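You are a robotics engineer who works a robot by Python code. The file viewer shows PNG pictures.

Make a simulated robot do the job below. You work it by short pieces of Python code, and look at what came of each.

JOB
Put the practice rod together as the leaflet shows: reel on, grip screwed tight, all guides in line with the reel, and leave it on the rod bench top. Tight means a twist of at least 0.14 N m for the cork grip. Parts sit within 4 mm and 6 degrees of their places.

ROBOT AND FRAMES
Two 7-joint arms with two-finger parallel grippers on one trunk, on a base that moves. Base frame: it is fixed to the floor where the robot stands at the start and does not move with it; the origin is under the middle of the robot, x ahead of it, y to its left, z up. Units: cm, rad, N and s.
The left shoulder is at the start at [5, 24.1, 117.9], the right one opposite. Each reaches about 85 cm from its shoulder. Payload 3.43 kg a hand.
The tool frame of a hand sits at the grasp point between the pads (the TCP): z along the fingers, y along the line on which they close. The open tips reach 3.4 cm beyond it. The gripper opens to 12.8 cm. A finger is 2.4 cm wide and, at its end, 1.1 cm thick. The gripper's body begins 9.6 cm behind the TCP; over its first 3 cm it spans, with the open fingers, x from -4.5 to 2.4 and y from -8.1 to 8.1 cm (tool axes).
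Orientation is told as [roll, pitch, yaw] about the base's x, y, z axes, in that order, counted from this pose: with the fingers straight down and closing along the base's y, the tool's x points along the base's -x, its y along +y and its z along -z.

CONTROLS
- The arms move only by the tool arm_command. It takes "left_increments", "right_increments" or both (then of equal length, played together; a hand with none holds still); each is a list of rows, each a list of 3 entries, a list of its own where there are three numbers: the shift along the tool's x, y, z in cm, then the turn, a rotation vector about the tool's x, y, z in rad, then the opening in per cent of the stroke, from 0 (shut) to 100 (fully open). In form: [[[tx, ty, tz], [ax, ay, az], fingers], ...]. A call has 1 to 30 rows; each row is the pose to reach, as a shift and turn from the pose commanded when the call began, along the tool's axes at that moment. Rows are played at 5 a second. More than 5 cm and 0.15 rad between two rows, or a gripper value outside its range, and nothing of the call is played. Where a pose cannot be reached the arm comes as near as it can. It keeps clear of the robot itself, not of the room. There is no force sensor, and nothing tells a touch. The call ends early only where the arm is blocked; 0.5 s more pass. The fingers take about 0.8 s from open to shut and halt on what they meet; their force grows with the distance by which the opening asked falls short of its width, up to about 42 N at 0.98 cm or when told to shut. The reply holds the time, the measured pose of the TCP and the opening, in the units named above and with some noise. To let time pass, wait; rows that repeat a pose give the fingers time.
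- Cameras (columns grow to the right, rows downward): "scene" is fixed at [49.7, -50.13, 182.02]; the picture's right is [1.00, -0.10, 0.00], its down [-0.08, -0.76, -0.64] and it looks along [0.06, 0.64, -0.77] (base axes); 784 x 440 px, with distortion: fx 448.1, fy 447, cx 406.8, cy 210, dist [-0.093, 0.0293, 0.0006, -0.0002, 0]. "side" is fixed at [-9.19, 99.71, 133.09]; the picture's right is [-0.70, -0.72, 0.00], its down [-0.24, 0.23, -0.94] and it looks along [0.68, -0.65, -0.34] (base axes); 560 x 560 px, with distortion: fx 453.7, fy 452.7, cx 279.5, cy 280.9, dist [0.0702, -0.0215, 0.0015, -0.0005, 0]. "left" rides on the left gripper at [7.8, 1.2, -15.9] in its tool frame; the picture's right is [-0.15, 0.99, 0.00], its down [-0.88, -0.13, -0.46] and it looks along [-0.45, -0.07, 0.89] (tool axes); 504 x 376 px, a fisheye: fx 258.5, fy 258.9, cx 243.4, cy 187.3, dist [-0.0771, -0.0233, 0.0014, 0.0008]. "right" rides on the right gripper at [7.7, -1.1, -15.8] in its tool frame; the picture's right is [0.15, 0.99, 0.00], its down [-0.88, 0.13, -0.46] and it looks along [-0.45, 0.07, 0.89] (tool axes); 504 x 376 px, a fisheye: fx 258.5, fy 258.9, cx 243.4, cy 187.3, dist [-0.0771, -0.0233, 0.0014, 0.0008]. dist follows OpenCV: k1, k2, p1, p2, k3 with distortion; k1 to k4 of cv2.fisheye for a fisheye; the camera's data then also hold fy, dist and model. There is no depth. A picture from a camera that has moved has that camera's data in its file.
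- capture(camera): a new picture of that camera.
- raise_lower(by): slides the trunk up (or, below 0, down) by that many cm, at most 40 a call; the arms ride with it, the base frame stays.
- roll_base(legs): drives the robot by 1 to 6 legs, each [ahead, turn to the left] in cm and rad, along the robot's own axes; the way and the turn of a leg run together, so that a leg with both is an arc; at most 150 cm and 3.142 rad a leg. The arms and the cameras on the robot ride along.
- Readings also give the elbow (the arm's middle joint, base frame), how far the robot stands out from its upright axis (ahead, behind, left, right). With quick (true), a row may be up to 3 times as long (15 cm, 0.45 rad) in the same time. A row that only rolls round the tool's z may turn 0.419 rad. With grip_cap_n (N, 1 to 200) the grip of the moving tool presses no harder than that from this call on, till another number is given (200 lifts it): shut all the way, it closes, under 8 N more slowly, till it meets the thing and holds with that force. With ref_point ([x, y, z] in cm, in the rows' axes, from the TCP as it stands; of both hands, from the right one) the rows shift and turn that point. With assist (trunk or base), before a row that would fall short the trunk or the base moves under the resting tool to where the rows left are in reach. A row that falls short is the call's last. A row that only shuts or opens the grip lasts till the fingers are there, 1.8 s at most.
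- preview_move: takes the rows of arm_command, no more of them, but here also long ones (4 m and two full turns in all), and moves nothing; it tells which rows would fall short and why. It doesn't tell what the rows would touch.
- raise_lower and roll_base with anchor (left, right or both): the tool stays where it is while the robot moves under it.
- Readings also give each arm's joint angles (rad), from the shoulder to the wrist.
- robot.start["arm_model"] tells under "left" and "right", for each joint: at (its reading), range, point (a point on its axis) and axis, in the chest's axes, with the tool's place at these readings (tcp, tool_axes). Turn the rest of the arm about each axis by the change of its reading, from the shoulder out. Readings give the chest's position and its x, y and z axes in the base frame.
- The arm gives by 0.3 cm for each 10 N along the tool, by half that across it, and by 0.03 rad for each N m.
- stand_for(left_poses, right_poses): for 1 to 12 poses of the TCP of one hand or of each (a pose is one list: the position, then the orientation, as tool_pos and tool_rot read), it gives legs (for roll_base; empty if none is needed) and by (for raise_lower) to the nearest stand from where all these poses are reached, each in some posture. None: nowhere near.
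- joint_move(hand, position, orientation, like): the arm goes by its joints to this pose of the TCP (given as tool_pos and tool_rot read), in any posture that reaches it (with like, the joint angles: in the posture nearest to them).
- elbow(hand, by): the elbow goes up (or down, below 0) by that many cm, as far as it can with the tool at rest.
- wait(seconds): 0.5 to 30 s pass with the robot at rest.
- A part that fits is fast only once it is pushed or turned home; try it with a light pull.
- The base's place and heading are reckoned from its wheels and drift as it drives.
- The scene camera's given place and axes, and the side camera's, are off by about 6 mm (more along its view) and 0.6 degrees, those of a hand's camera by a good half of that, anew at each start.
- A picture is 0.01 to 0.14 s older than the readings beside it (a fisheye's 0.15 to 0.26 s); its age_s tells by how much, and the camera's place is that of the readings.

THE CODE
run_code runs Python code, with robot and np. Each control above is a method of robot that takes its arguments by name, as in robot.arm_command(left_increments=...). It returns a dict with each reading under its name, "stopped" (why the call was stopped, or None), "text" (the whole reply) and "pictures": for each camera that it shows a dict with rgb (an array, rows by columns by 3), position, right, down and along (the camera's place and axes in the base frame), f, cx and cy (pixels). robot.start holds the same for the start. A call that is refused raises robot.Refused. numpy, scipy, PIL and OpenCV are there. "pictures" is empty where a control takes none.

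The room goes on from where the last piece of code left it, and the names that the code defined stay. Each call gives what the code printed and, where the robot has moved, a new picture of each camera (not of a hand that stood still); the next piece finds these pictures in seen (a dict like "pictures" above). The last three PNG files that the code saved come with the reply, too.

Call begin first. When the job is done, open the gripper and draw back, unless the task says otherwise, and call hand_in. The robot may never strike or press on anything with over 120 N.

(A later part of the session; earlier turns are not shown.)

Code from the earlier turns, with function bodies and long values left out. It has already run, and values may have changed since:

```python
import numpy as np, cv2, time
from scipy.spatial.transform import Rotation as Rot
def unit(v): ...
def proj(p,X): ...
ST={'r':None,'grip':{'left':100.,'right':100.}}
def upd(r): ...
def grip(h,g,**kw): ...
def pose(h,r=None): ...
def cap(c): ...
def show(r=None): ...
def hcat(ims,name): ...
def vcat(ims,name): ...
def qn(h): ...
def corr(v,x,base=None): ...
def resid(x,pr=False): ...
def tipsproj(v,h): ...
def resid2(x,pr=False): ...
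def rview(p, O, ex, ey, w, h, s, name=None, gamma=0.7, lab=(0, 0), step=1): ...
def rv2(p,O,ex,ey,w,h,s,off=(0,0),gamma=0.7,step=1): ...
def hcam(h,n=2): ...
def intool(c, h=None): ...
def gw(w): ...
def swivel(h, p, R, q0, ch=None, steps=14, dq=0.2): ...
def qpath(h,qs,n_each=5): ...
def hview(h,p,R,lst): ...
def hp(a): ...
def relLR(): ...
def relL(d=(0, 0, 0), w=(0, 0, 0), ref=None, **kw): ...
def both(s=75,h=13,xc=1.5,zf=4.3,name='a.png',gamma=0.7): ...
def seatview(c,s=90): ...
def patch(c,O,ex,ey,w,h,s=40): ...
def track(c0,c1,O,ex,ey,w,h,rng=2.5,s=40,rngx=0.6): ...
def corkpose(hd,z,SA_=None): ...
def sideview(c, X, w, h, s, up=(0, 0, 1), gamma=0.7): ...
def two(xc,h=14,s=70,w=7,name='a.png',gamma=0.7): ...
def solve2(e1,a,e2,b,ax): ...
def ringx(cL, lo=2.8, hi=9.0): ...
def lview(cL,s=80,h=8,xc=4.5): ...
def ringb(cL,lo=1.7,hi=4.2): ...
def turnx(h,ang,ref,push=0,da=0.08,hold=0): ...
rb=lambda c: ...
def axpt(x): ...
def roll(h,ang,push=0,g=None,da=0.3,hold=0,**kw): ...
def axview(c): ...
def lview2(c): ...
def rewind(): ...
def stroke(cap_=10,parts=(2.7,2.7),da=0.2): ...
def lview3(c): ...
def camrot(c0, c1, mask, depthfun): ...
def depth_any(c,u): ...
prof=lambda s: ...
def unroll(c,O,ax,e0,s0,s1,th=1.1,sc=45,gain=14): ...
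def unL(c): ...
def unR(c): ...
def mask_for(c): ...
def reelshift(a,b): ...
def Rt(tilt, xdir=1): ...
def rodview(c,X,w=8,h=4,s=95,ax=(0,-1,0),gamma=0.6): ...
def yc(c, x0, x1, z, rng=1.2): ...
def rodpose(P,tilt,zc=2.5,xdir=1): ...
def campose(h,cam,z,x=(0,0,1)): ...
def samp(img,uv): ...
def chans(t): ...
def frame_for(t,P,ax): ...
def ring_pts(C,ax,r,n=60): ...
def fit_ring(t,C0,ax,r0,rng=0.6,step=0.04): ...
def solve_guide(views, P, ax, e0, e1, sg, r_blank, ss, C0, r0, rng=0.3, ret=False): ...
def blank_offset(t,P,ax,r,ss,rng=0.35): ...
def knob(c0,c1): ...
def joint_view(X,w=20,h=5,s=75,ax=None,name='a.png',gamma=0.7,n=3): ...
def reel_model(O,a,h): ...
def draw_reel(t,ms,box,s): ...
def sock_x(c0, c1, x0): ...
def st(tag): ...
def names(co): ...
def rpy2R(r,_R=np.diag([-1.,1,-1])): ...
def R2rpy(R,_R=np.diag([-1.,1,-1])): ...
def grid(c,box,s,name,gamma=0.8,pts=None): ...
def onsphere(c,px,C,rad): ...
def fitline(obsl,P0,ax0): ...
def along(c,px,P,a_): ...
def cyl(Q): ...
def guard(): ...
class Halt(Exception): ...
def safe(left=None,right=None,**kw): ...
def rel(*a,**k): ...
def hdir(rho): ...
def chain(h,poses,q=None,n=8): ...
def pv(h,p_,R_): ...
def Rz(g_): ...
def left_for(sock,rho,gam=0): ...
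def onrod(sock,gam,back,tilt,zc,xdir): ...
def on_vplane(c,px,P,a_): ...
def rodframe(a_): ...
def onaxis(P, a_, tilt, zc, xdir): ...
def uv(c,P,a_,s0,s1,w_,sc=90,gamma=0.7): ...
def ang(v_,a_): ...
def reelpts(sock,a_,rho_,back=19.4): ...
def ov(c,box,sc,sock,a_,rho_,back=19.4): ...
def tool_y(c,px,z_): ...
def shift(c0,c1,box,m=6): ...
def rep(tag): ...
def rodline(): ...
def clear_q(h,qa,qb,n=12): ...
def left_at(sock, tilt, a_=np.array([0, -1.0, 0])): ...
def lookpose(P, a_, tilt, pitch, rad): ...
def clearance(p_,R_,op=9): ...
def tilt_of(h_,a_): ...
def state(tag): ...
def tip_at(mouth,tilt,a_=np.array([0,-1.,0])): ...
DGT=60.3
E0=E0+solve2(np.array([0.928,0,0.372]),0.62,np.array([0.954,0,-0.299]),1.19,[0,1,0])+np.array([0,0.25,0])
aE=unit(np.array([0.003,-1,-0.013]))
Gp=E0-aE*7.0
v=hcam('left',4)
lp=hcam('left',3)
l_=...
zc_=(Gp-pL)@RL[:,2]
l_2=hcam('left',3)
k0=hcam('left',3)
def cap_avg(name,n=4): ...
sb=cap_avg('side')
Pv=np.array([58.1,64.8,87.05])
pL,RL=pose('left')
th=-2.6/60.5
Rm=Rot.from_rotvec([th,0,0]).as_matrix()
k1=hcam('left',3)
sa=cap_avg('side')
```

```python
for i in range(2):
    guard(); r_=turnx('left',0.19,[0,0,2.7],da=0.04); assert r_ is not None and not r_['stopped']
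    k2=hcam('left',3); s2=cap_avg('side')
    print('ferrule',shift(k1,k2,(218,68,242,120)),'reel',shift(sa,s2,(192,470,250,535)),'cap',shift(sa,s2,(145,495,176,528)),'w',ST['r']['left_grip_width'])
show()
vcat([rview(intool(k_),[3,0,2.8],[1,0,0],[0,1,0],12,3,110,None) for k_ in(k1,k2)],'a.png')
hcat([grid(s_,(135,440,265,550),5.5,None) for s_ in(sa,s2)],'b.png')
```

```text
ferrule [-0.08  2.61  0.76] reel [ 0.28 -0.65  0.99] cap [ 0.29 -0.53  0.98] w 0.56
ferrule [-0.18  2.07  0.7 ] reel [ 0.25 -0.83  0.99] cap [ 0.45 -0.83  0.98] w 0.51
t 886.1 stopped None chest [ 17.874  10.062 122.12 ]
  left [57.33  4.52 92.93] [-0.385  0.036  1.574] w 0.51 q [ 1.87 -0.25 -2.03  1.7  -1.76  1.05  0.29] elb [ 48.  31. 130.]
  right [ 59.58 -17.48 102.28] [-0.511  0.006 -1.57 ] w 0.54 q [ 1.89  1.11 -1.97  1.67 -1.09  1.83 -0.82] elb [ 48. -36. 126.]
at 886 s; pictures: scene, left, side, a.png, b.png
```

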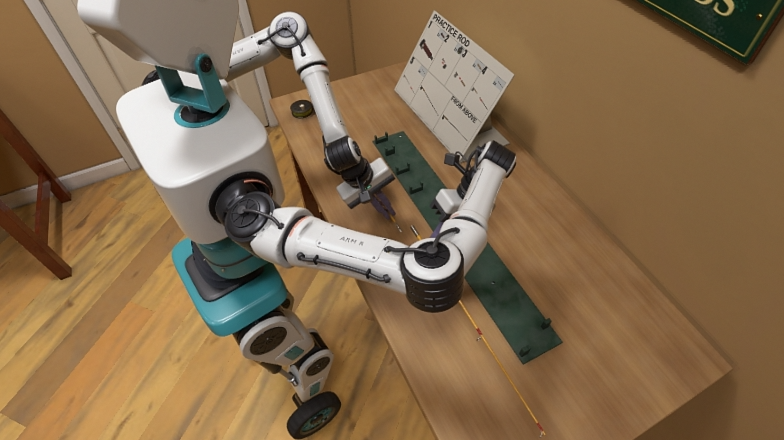

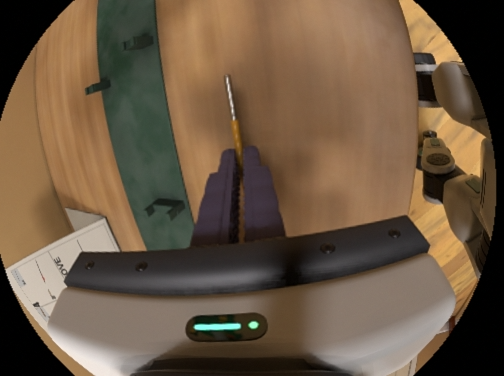

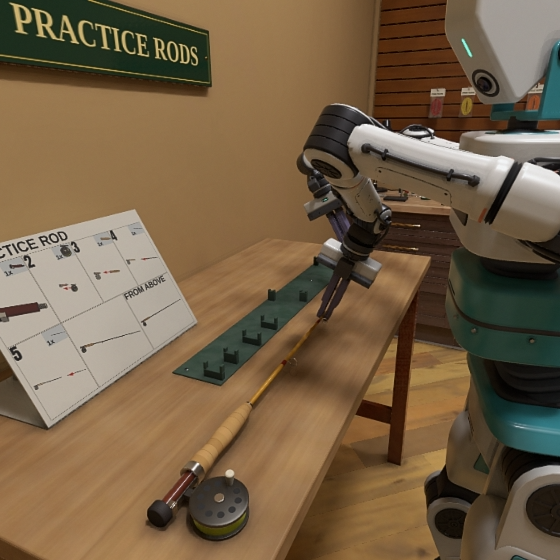

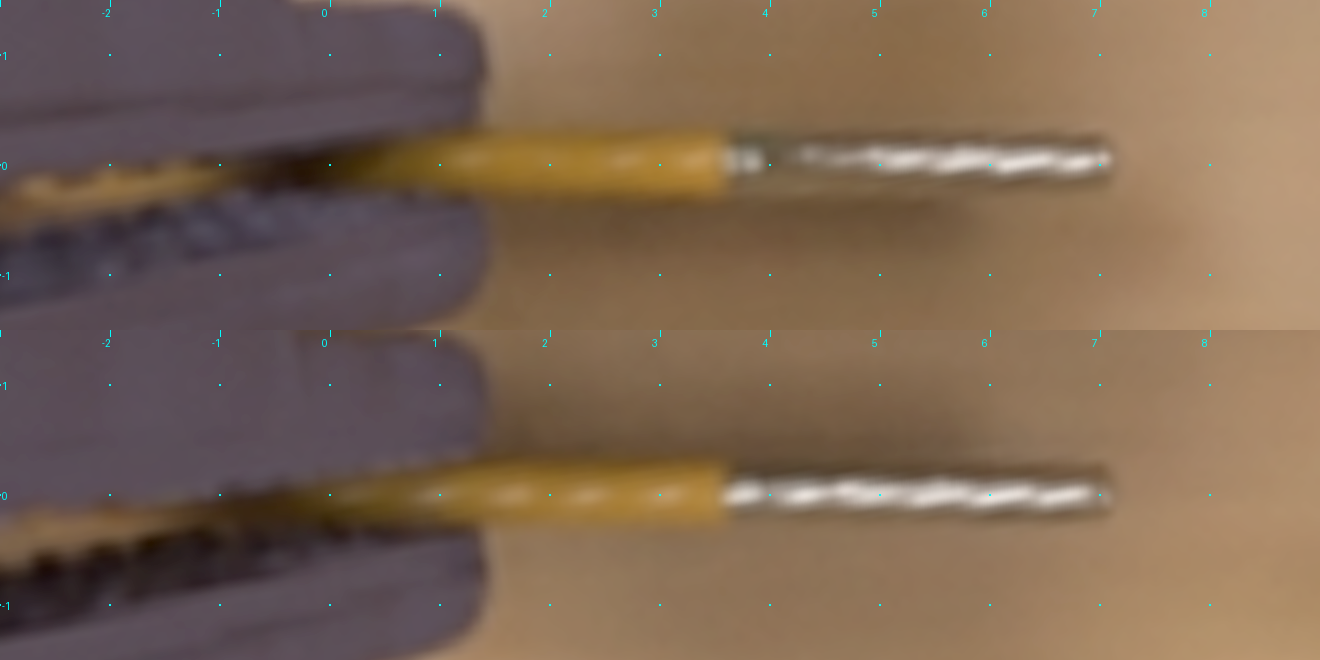

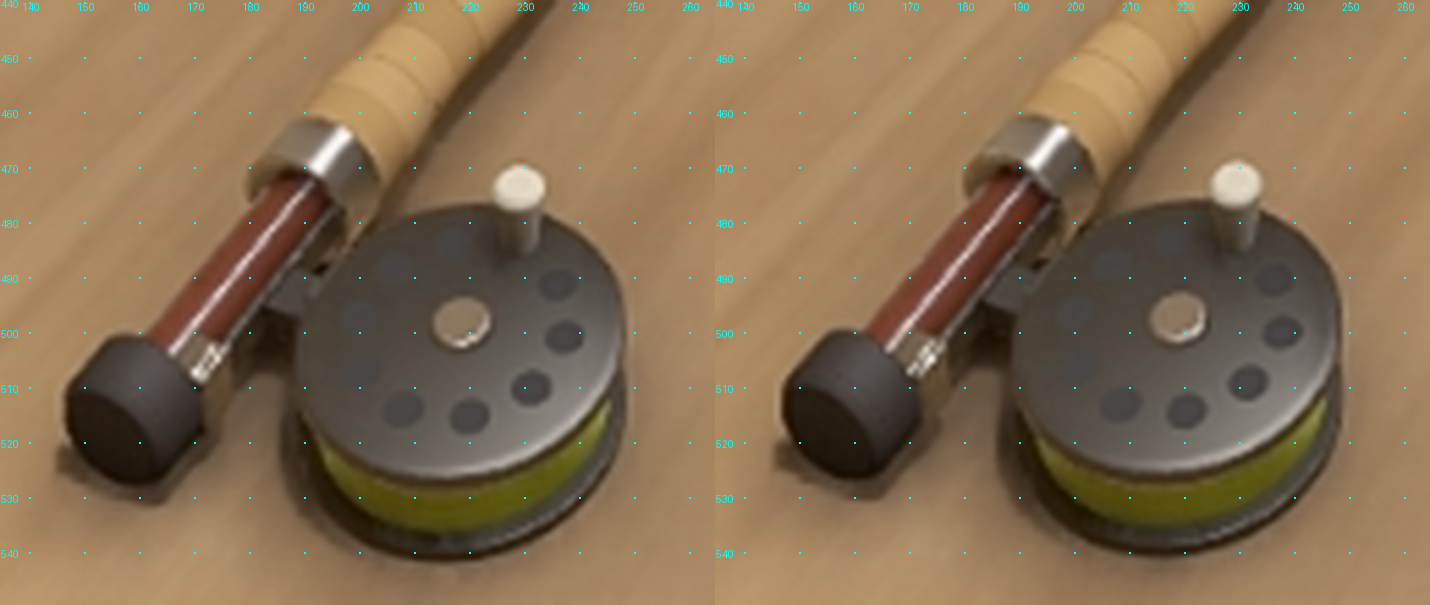

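```python
grip('left',0,grip_cap_n=38); upd(robot.wait(seconds=0.6)); k3=hcam('left',3); s3=cap_avg('side')
print('ferrule',shift(k2,k3,(218,68,242,120)),'reel',shift(s2,s3,(192,470,250,535)),'guide1',shift(sb,s3,(278,355,303,378)))
pL,RL=pose('left'); EJ=pL+RL@np.array([7.1,0,2.75]); aJ=unit(0.5*RL[:,0]+0.5*unit(EJ-np.array([58.1,64.8,88.44]))); print(EJ,RL[:,0],aJ)
TT=np.radians(88.8-DGT)
def tipJ(gap,lift=0): return onaxis(EJ+aJ*(8.5+gap)+np.array([0,0,lift]),aJ,TT,2.7,1)
chain('right',[tipJ(5,4),tipJ(1.5),tipJ(-3)])
safe(right=tipJ(5,4),ds=1.2,da=0.05); safe(right=tipJ(4),ds=0.8); safe(right=tipJ(1.5),ds=0.6); upd(robot.wait(seconds=0.6)); show()
cL,cR,eL,eR=joint_view(EJ,w=12,h=3,s=120,ax=aJ)
```

```text
left width 0.45
ferrule [ 0.05 -0.78  1.  ] reel [0.   0.01 1.  ] guide1 [-0.25 -6.   -1.  ]
[58.392 -2.661 90.629] [ 0.004 -0.999  0.036] [ 0.004 -0.999  0.034]
   right [ 1.8   1.05 -2.01  1.68 -1.15  1.71 -0.79] err 0.00 elbow [ 49. -35. 125.] wrist [ 71. -15. 118.]
   right [ 1.71  0.95 -2.02  1.66 -1.16  1.59 -0.74] err 0.00 elbow [ 51. -32. 124.] wrist [ 71. -12. 114.]
   right [ 1.69  0.84 -2.    1.64 -1.13  1.55 -0.66] err 0.00 elbow [ 53. -30. 124.] wrist [ 71.  -7. 114.]
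t 892.4 stopped None chest [ 17.795  10.136 121.78 ]
  left [57.33  4.52 92.92] [-0.385  0.036  1.574] w 0.45 q [ 1.88 -0.25 -2.02  1.71 -1.75  1.05  0.28] elb [ 48.  31. 130.]
  right [ 59.83 -12.57  93.37] [-0.504 -0.03  -1.567] w 0.54 q [ 1.73  0.95 -2.04  1.66 -1.14  1.6  -0.75] elb [ 52. -32. 124.]
eL [0.901 0.018 0.433] eR [ 0.908 -0.011 -0.419]
at 892 s; pictures: scene, right, side, a.png
```

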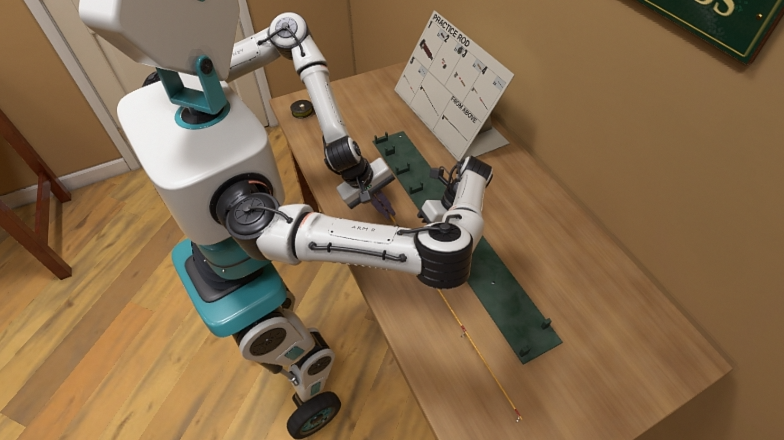

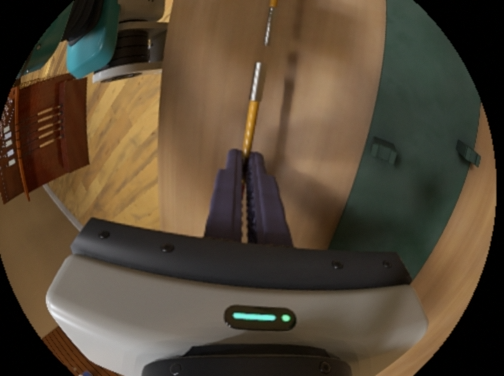

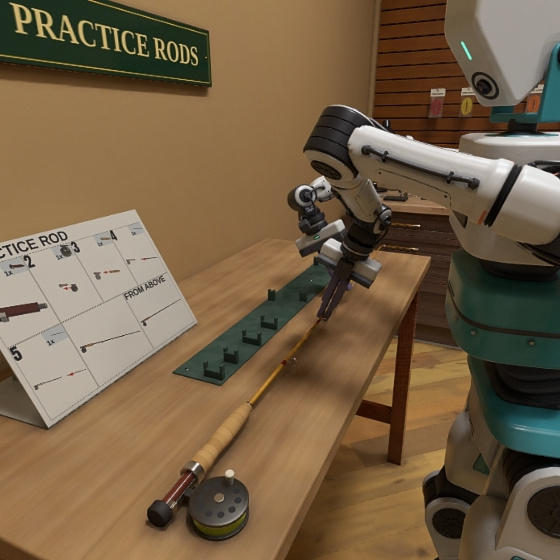

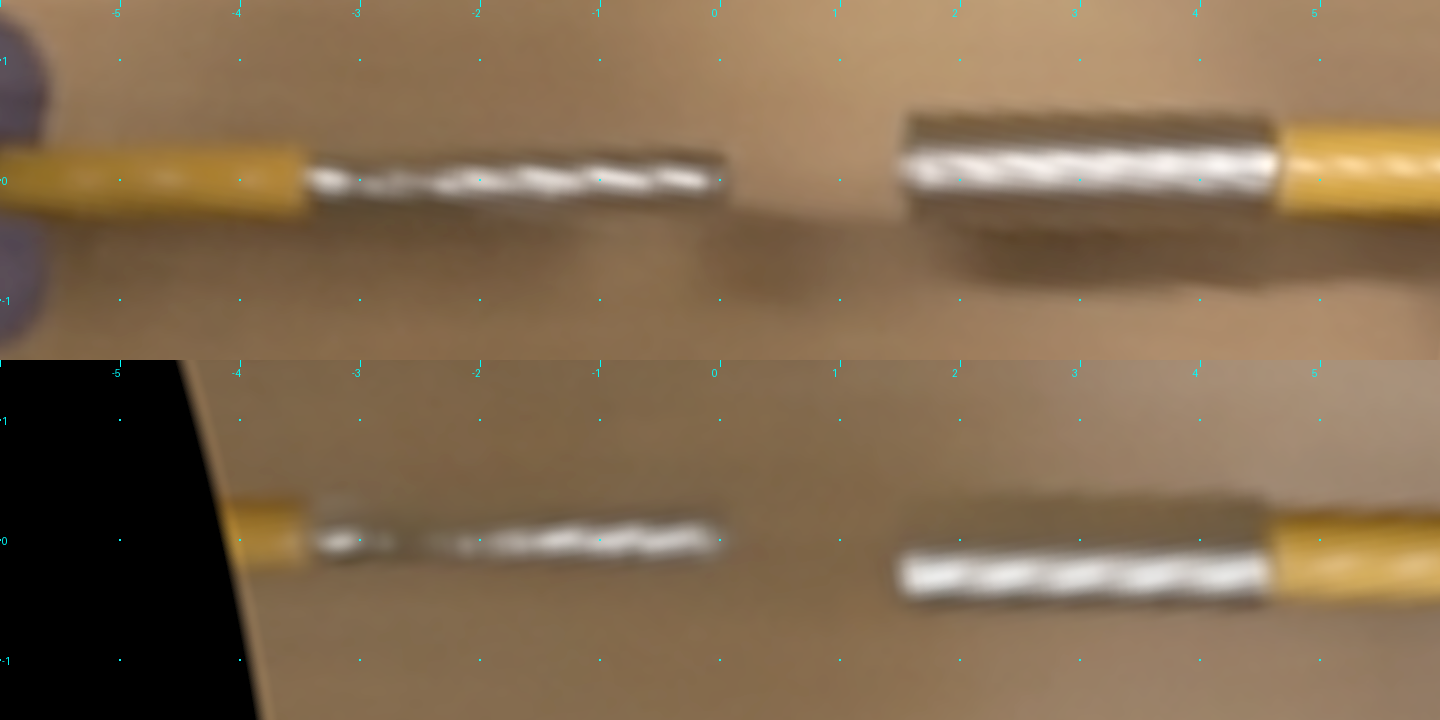

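```python
def ycen(c,P,a_,s0_,s1_,rng=0.9):
    Q=P+a_*(s0_+s1_)/2; d_,e_=frame_for(c,Q,a_); o=np.arange(-rng,rng,0.01); im=np.asarray(c['rgb'],float)
    ch=(im[...,0]+im[...,1]-2*im[...,2])/(im.sum(2)+30)
    pr=np.mean([samp(ch,proj(c,P+a_*s_+o[:,None]*e_)) for s_ in np.linspace(s0_,s1_,15)],0)
    bl,br=pr[:15].mean(),pr[-15:].mean(); top=np.percentile(pr,85)
    i0=np.argmax(pr>(bl+top)/2); i1=len(o)-1-np.argmax(pr[::-1]>(br+top)/2)
    return round((o[i0]+o[i1])/2,3),round(o[i1]-o[i0],2)
def jv(gap,w=10,s=140):
    cL,cR,eL,eR=joint_view(EJ,w=w,h=2.4,s=s,ax=aJ,n=5,gamma=0.6); out=[]
    for nm,c in(('L',cL),('R',cR)):
        m_=ycen(c,EJ,aJ,-4.6,-3.8); f_=ycen(c,EJ,aJ,gap+3.4,gap+4.3); out.append(f_[0]-m_[0]); print(nm,'male',m_,'female',f_,'diff %.3f'%out[-1])
    return out,eL,eR,cL,cR
rel('right',d=solve2(eL,-0.095,eR,0.18,aJ)-aJ*1.0,ds=0.3); upd(robot.wait(seconds=0.6))
o_,eL,eR,cL,cR=jv(0.55); print(tilt_of('right',aJ))
```

```text
eL [0.901 0.018 0.433] eR [ 0.905 -0.011 -0.425]
L male (np.float64(-0.02), np.float64(0.64)) female (np.float64(0.0), np.float64(0.84)) diff 0.020
R male (np.float64(0.02), np.float64(0.58)) female (np.float64(0.03), np.float64(0.76)) diff 0.010
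28.87856276800713
at 894 s; pictures: scene, right, side, a.png
```

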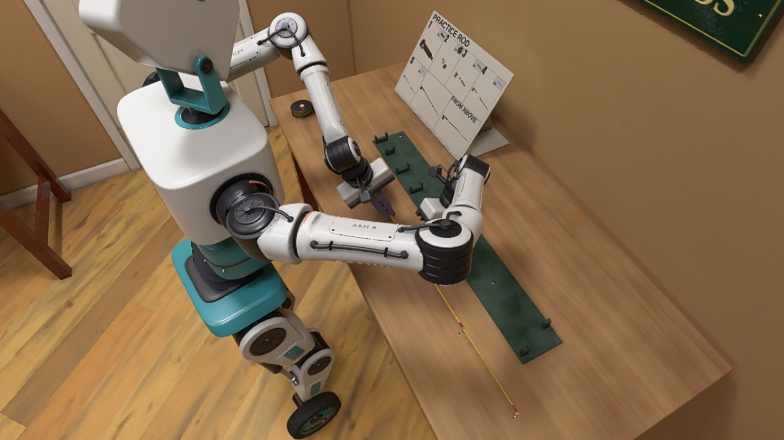

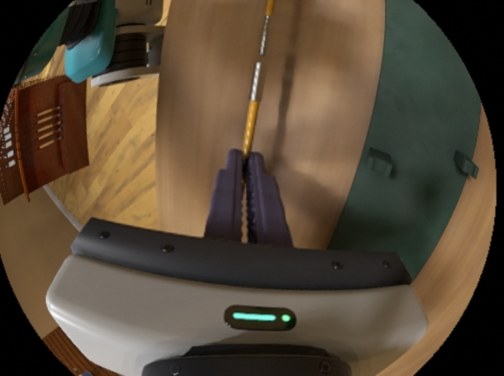

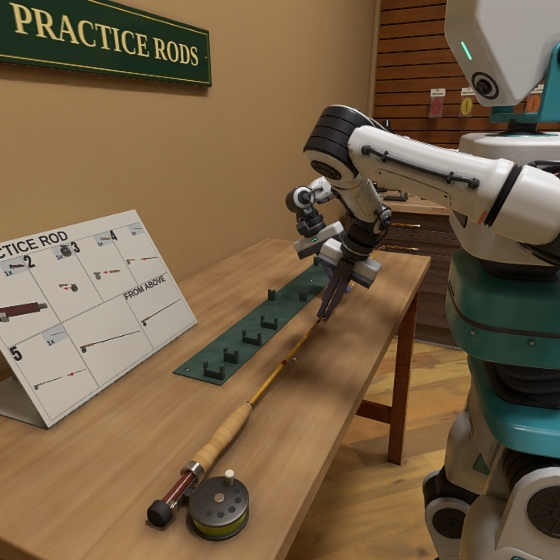

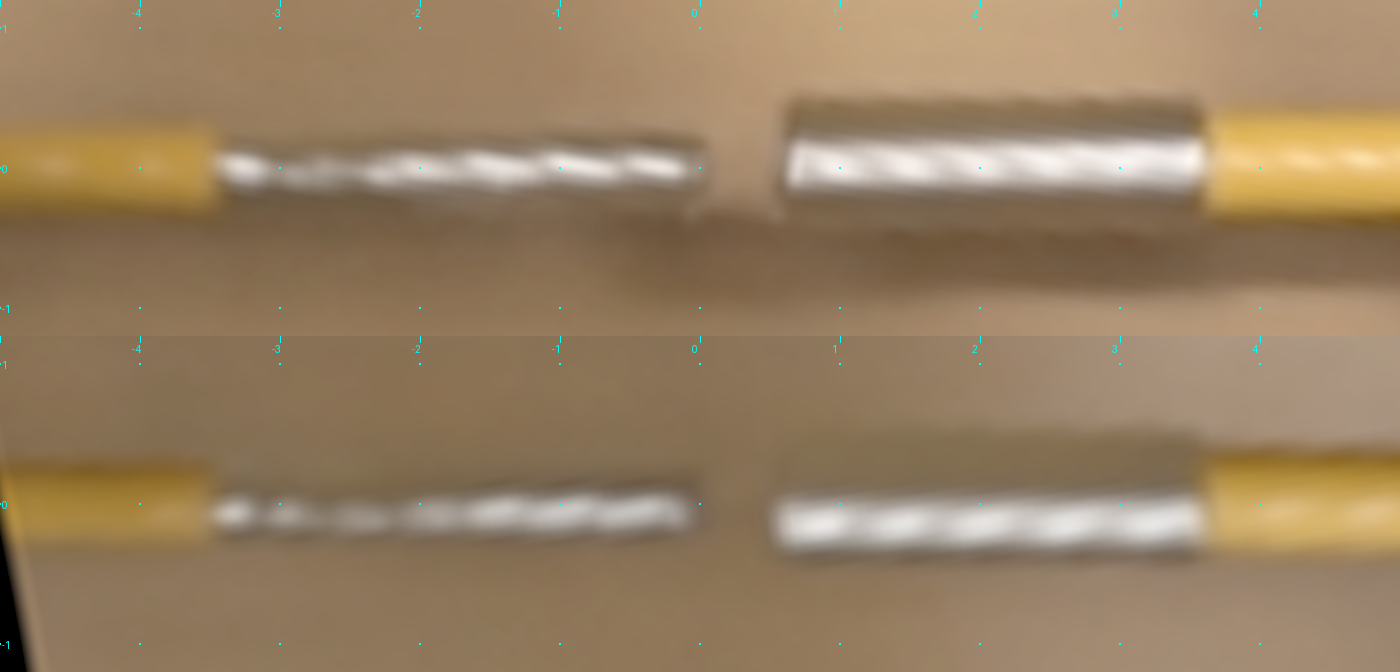

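```python
rel('right',d=solve2(eL,-0.02,eR,-0.01,aJ)-aJ*0.35,ds=0.12); upd(robot.wait(seconds=0.6))
o_,eL,eR,cL,cR=jv(0.2)
if max(abs(o_[0]),abs(o_[1]))<0.06:
    rel('right',d=solve2(eL,-o_[0]*0.7,eR,-o_[1]*0.7,aJ)-aJ*0.7,ds=0.1); upd(robot.wait(seconds=0.6))
    o_,eL,eR,cL,cR=jv(-0.5)
print(pose('left')[0],pose('right')[0])
```

```text
eL [0.901 0.018 0.433] eR [ 0.906 -0.011 -0.424]
L male (np.float64(-0.02), np.float64(0.64)) female (np.float64(-0.06), np.float64(0.84)) diff -0.040
R male (np.float64(0.03), np.float64(0.6)) female (np.float64(-0.025), np.float64(0.77)) diff -0.055
eL [0.901 0.018 0.433] eR [ 0.907 -0.011 -0.422]
L male (np.float64(-0.03), np.float64(0.64)) female (np.float64(-0.095), np.float64(0.83)) diff -0.065
R male (np.float64(0.005), np.float64(0.59)) female (np.float64(-0.045), np.float64(0.75)) diff -0.050
[57.32   4.517 92.93 ] [ 59.707 -10.414  93.11 ]
at 898 s; pictures: scene, right, side, a.png
```

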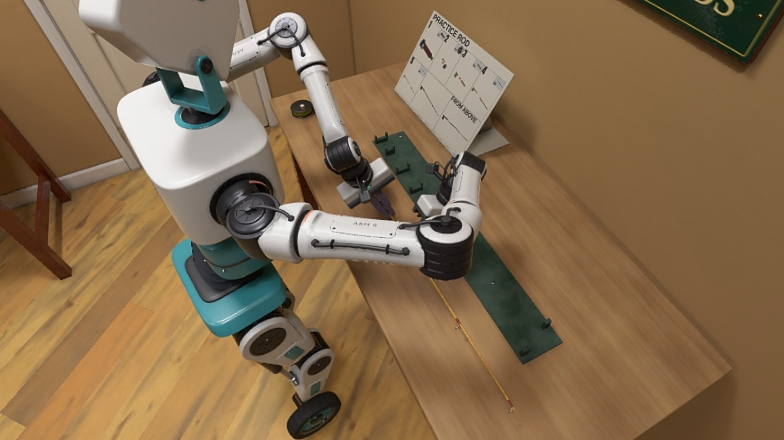

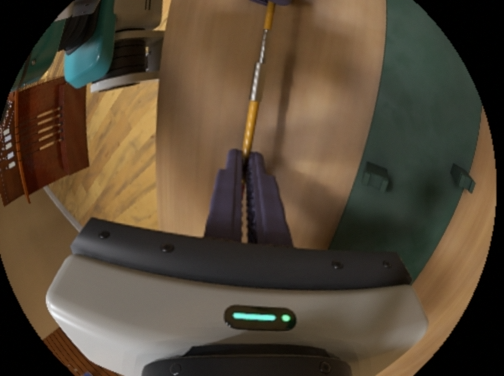

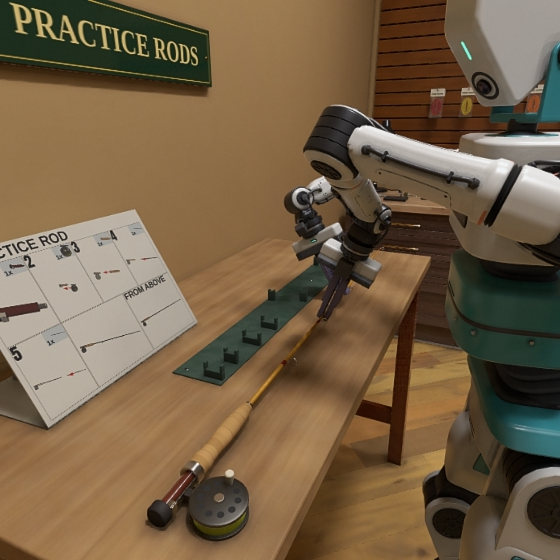

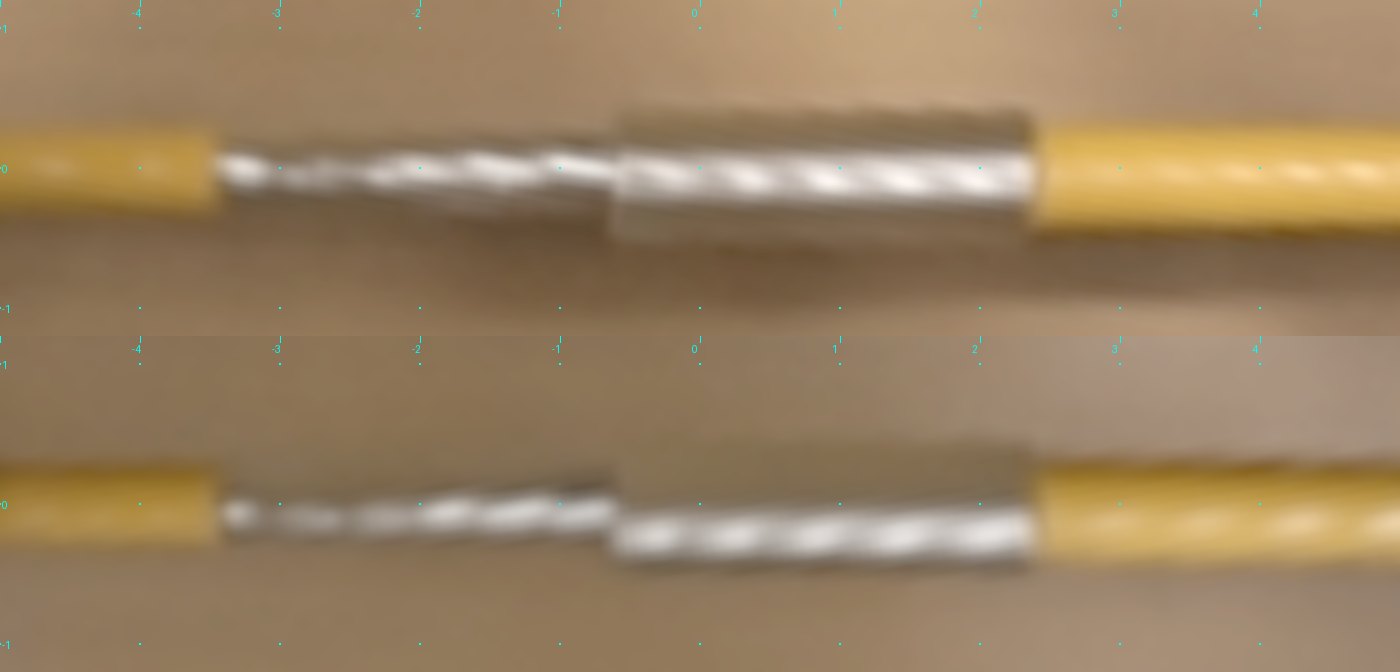

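```python
def edges_x(c,z_=2.75,x0=2.5,x1=12.8):
    t=intool(c); im=np.asarray(c['rgb'],float); ch=(im[...,0]+im[...,1]-2*im[...,2])/(im.sum(2)+30); xs_=np.arange(x0,x1,0.01)
    pr=np.mean([samp(ch,proj(t,np.c_[xs_,np.full_like(xs_,y_),np.full_like(xs_,z_)])) for y_ in np.linspace(-0.2,0.2,9)],0)
    thr=0.5*(np.percentile(pr,92)+np.percentile(pr,10)); low=np.where(pr<thr)[0]
    return round(xs_[low[0]],2),round(xs_[low[-1]],2)
pR0=pose('right')[0]; pL0=pose('left')[0]
def dep(tag):
    upd(robot.wait(seconds=0.5)); c=hcam('left',3); e_=edges_x(c,x1=10.6); r_=hcam('right',2)
    print(tag,'metal from/to',e_,'depth %.2f'%(3.45+3.0-(e_[1]-e_[0])),'R view',edges_x(r_,2.7,3,12.5),'R',(pose('right')[0]-pR0).round(2),'L',(pose('left')[0]-pL0).round(2)); return e_[1]-e_[0]
prev=dep('start')
rel('right',d=solve2(eL,0.05,eR,0.04,aJ),ds=0.1); tot=0
for i in range(8):
    rel('right',d=-aJ*0.4,ds=0.13); tot+=0.4; now=dep('%.1f'%tot)
    if prev-now<0.15 and (pose('left')[0]-pL0)[1]>0.1: break
    prev=now
o_,eL,eR,cL,cR=jv(-2.6)
```

```text
start metal from/to (np.float64(3.64), np.float64(9.46)) depth 0.63 R view (np.float64(5.46), np.float64(11.32)) R [-0.   -0.01  0.  ] L [0. 0. 0.]
0.4 metal from/to (np.float64(3.64), np.float64(9.14)) depth 0.95 R view (np.float64(5.45), np.float64(10.99)) R [-0.06  0.29  0.1 ] L [-0.02  0.03  0.01]
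0.8 metal from/to (np.float64(3.62), np.float64(8.8)) depth 1.27 R view (np.float64(5.45), np.float64(10.63)) R [0.05 0.62 0.11] L [0.   0.03 0.04]
1.2 metal from/to (np.float64(3.64), np.float64(8.33)) depth 1.76 R view (np.float64(5.45), np.float64(10.19)) R [0.18 1.01 0.04] L [-0.01  0.03  0.01]
1.6 metal from/to (np.float64(3.64), np.float64(7.96)) depth 2.13 R view (np.float64(5.44), np.float64(12.49)) R [0.17 1.43 0.04] L [-0.    0.02  0.01]
2.0 metal from/to (np.float64(3.63), np.float64(7.48)) depth 2.60 R view (np.float64(5.45), np.float64(12.49)) R [ 0.11  1.89 -0.06] L [-0.01  0.03  0.  ]
2.4 metal from/to (np.float64(3.61), np.float64(7.12)) depth 2.94 R view (np.float64(5.46), np.float64(12.49)) R [ 0.14  2.18 -0.08] L [ 0.03 -0.08 -0.09]
2.8 metal from/to (np.float64(3.61), np.float64(7.12)) depth 2.94 R view (np.float64(5.46), np.float64(12.49)) R [ 0.09  2.36 -0.2 ] L [ 0.09  0.18 -0.09]
eL [0.901 0.018 0.434] eR [ 0.903 -0.011 -0.43 ]
L male (np.float64(-0.1), np.float64(0.66)) female (np.float64(-0.12), np.float64(0.82)) diff -0.020
R male (np.float64(0.12), np.float64(0.58)) female (np.float64(0.11), np.float64(0.74)) diff -0.010
at 910 s; pictures: scene, right, side, a.png
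```

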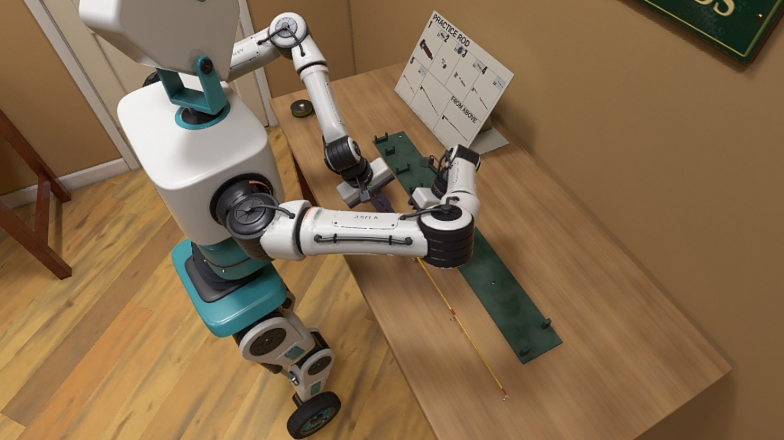

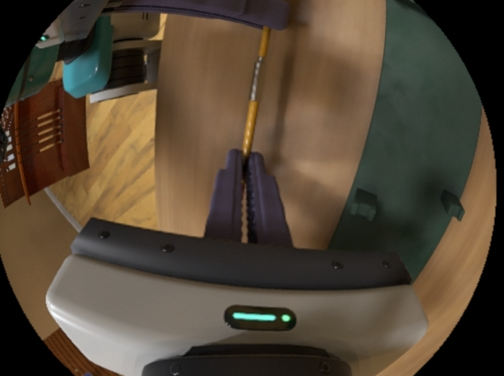

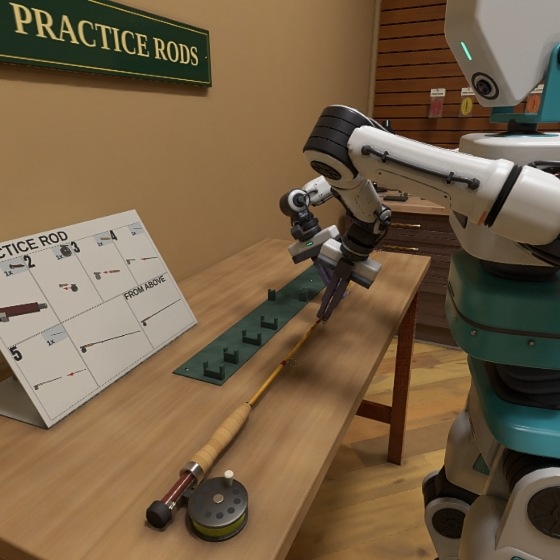

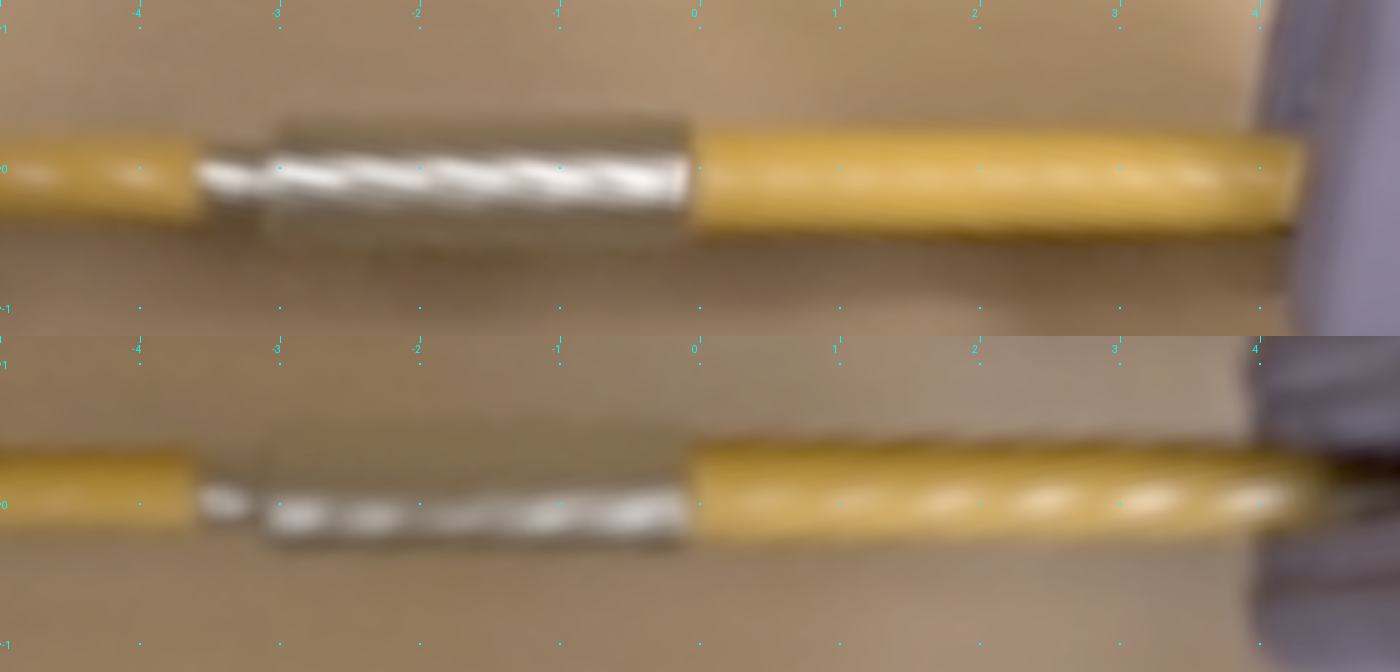

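```python
rel('right',d=-aJ*0.2,ds=0.1); dep('push more')
rel('right',d=aJ*0.5,ds=0.17); dep('neutral')
rel('right',d=aJ*0.33,ds=0.11); dep('pull')
rel('right',d=-aJ*0.33,ds=0.11); dep('neutral')
t5=hcam('right',3); s5=cap_avg('side'); print('reel',shift(s3,s5,(192,470,250,535)),'cap',shift(s3,s5,(145,495,176,528)),tilt_of('right',aJ),tilt_of('left',aJ)); show()
```

```text
push more metal from/to (np.float64(3.61), np.float64(7.11)) depth 2.95 R view (np.float64(5.47), np.float64(12.49)) R [ 0.01  2.66 -0.1 ] L [ 0.16  0.3  -0.11]
neutral metal from/to (np.float64(3.6), np.float64(7.11)) depth 2.94 R view (np.float64(5.45), np.float64(12.49)) R [-0.01  2.42 -0.01] L [0.14 0.02 0.14]
pull metal from/to (np.float64(3.6), np.float64(7.12)) depth 2.93 R view (np.float64(5.46), np.float64(12.49)) R [ 0.08  2.29 -0.06] L [-0.   -0.19 -0.12]
neutral metal from/to (np.float64(3.61), np.float64(7.12)) depth 2.94 R view (np.float64(5.46), np.float64(12.49)) R [-0.01  2.34 -0.19] L [ 0.18 -0.09 -0.18]
reel [-1.04 -0.23  0.99] cap [-1.06 -0.32  0.98] 28.878504451535576 -22.000966274818552
t 915.7 stopped None chest [ 17.795  10.136 121.73 ]
  left [57.5   4.43 92.75] [-0.384  0.036  1.574] w 0.45 q [ 1.88 -0.25 -2.02  1.71 -1.75  1.05  0.28] elb [ 48.  31. 130.]
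  right [59.7  -8.07 92.92] [-0.504 -0.031 -1.568] w 0.54 q [ 1.72  0.83 -2.03  1.64 -1.1   1.55 -0.68] elb [ 54. -29. 124.]
at 916 s; pictures: scene, side
```

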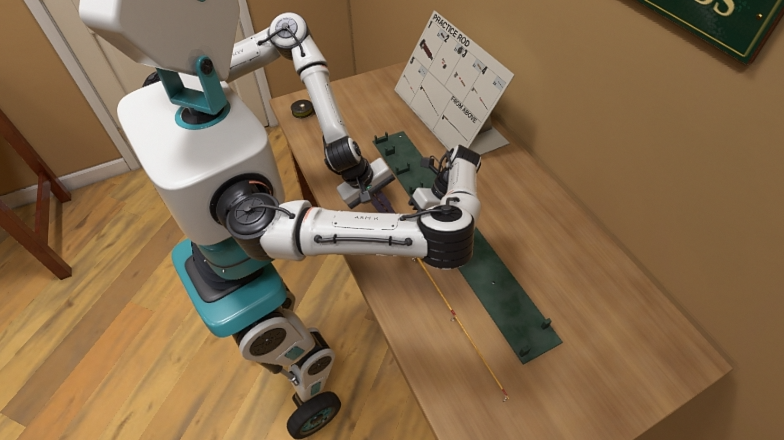

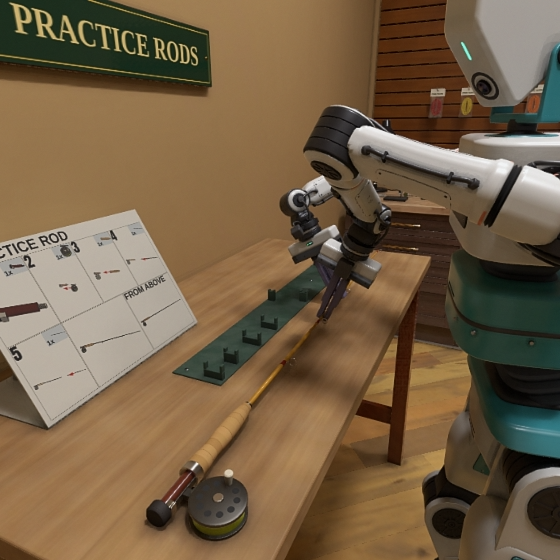

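```python
grip('right',gw(2.2)); upd(robot.wait(seconds=0.6)); dep('right open')
rel('right',d=[0,0,-5],base=False,ds=1.0)
rel('right',d=[0,-5,9],ds=1.5)
grip('left',0,grip_cap_n=6); upd(robot.wait(seconds=0.8)); dep('light'); s7=cap_avg('side')
for i in range(2):
    guard(); r_=turnx('left',-0.19,[0,0,2.75],da=0.04); assert r_ is not None and not r_['stopped']
    s8=cap_avg('side'); print('reel',shift(s7,s8,(192,470,250,535)),'cap',shift(s7,s8,(145,495,176,528)),'w',ST['r']['left_grip_width'])
dep('upright'); show(); k5=hcam('left',3)
rview(intool(k5),[6,0,2.8],[1,0,0],[0,1,0],14,3,100,'a.png')
```

```text
right width 2.21
right open metal from/to (np.float64(3.6), np.float64(7.11)) depth 2.94 R view (np.float64(5.41), np.float64(12.49)) R [ 0.17  2.37 -0.04] L [ 0.14 -0.11 -0.15]
left width 0.52
light metal from/to (np.float64(3.61), np.float64(7.11)) depth 2.95 R view (np.float64(3.0), np.float64(12.49)) R [ 2.4  -2.48 13.23] L [ 0.16 -0.11 -0.16]
reel [-0.02  0.04  1.  ] cap [-0.02 -0.    1.  ] w 0.53
reel [-0.12  0.16  0.99] cap [-0.18  0.24  0.99] w 0.52
upright metal from/to (np.float64(3.62), np.float64(7.1)) depth 2.97 R view (np.float64(3.99), np.float64(12.49)) R [ 2.4  -2.48 13.23] L [ 1.15 -0.06  0.06]
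t 927.6 stopped None chest [ 17.995  10.262 121.94 ]
  left [58.47  4.45 92.99] [-0.007  0.032  1.576] w 0.52 q [ 1.71 -0.22 -1.9   1.35 -1.34  1.22 -0.26] elb [ 49.  32. 126.]
  right [ 62.11 -12.89 106.34] [-0.504 -0.032 -1.564] w 2.21 q [ 1.94  0.93 -1.94  1.56 -1.01  1.88 -0.74] elb [ 51. -32. 129.]
at 928 s; pictures: scene, right, left, side, a.png
```

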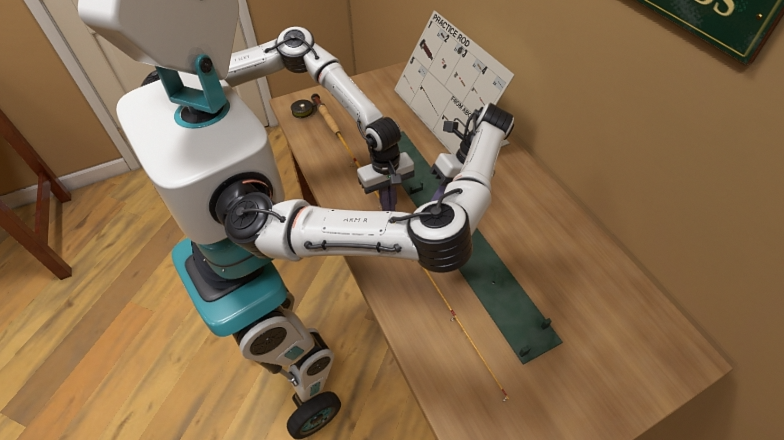

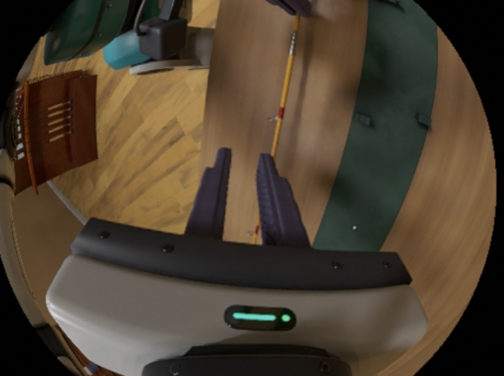

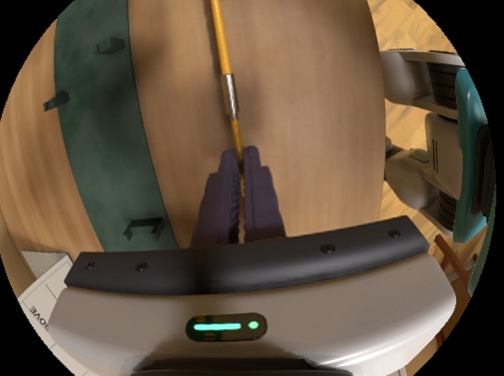

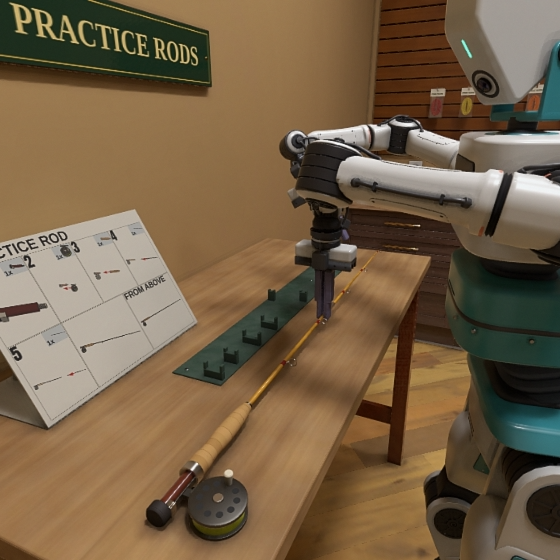

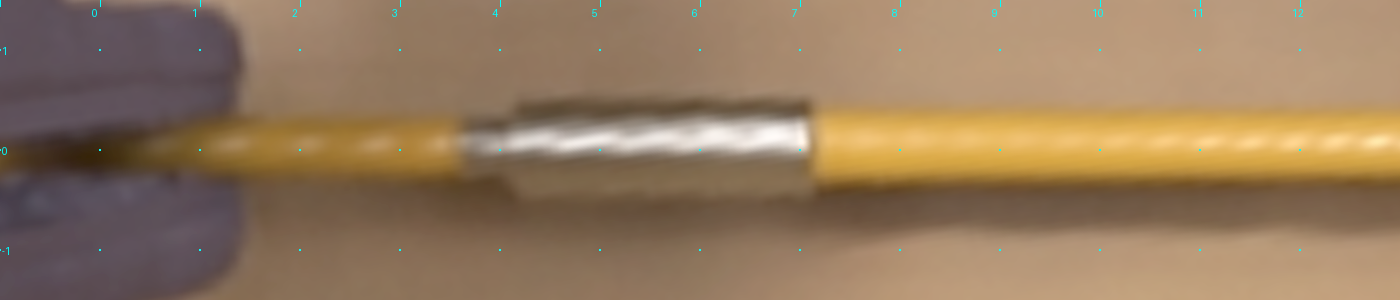

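```python
pL,RL=pose('left'); th=2.3/60.5; Rm=Rot.from_rotvec([th,0,0]).as_matrix()
rel('left',d=Rm@(pL-Pv)+Pv-pL,w=[th,0,0],ds=0.25); upd(robot.wait(seconds=0.6)); print(pose('left')[0]); k6=hcam('left',3); sc0=cap_avg('scene')
grip('left',gw(1.2)); upd(robot.wait(seconds=0.6)); grip('left',gw(2.0)); upd(robot.wait(seconds=0.6)); k7=hcam('left',3); sc1=cap_avg('scene')
print('ferrule on release',shift(k6,k7,(218,68,242,120)))
rel('left',d=[0,0,5],ds=0.8); rel('left',d=[0,4,8],ds=1.5); upd(robot.wait(seconds=0.6)); show()
```

```text
[58.517  4.391 90.91 ]
left width 1.34
left width 2.02
ferrule on release [ 0.22 -0.76  0.98]
t 938.0 stopped None chest [ 17.995  10.262 121.94 ]
  left [ 58.45   8.25 103.73] [-0.006 -0.004  1.572] w 2.02 q [ 1.9  -0.09 -1.75  1.43 -1.22  1.42 -0.3 ] elb [ 48.  36. 131.]
  right [ 62.11 -12.89 106.34] [-0.504 -0.032 -1.564] w 2.21 q [ 1.94  0.93 -1.94  1.56 -1.01  1.88 -0.74] elb [ 51. -32. 129.]
at 938 s; pictures: scene, left, side
```

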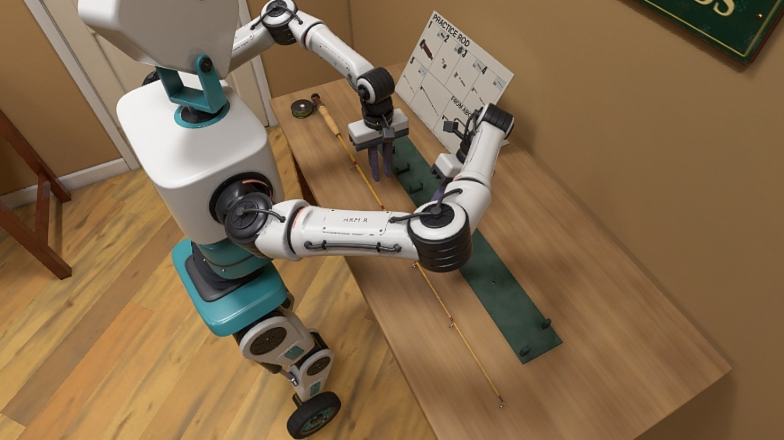

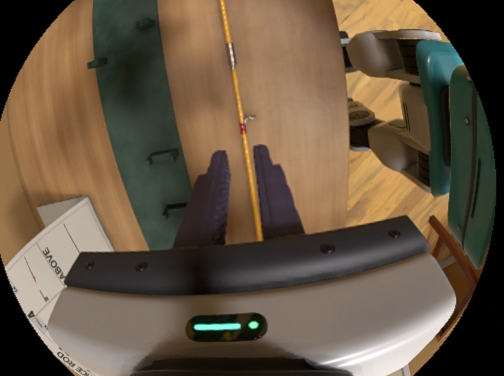

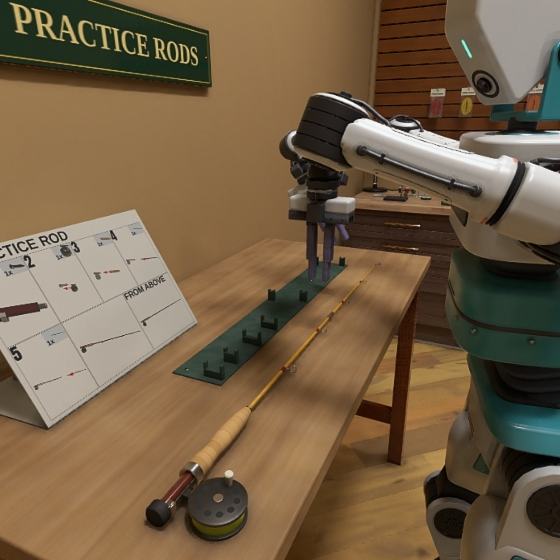

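```python
grip('left',gw(6)); safe(left=(np.array([56,44,108.]),Rt(-0.2,-1)),ds=2.5,da=0.08); upd(robot.wait(seconds=0.5)); fL=hcam('left',4)
aF=unit(np.array([0.004,-1,-0.011])); PF=np.array([58.45,-2.7,87.75])
stations={'tip2':26.8,'tip1':9.0,'butt2':-9.65}
plan=[]
for nm,s_ in stations.items():
    for t_ in((0.8,0.1) if nm!='tip1' else (0.1,0.8)): plan.append((nm,s_,t_,onaxis(PF+aF*(s_+3.5),aF,t_,7,1)))
chain('right',[p_[3] for p_ in plan])
```

```text
left width 6.0
   right [ 1.53  0.88 -2.11  0.74 -1.16  1.97 -1.6 ] err 0.00 elbow [ 53. -31. 120.] wrist [ 81. -33. 109.]
   right [ 1.92  1.65 -2.01  1.84 -1.58  1.57 -1.18] err 0.00 elbow [ 33. -43. 121.] wrist [ 62. -33. 118.]
   right [ 1.87  1.27 -2.03  2.08 -1.49  1.42 -0.6 ] err 0.00 elbow [ 44. -39. 124.] wrist [ 62. -16. 118.]
   right [ 1.57  0.73 -2.06  1.07 -0.96  1.87 -1.11] err 0.00 elbow [ 55. -27. 121.] wrist [ 80. -15. 109.]
   right [ 1.52  0.33 -1.97  0.91 -0.81  1.82 -0.86] err 0.00 elbow [ 58. -15. 119.] wrist [ 80.   3. 109.]
   right [ 1.9   0.64 -2.08  1.95 -1.32  1.2  -0.19] err 0.00 elbow [ 55. -24. 129.] wrist [ 61.   3. 118.]
at 943 s; pictures: scene, left, side
```

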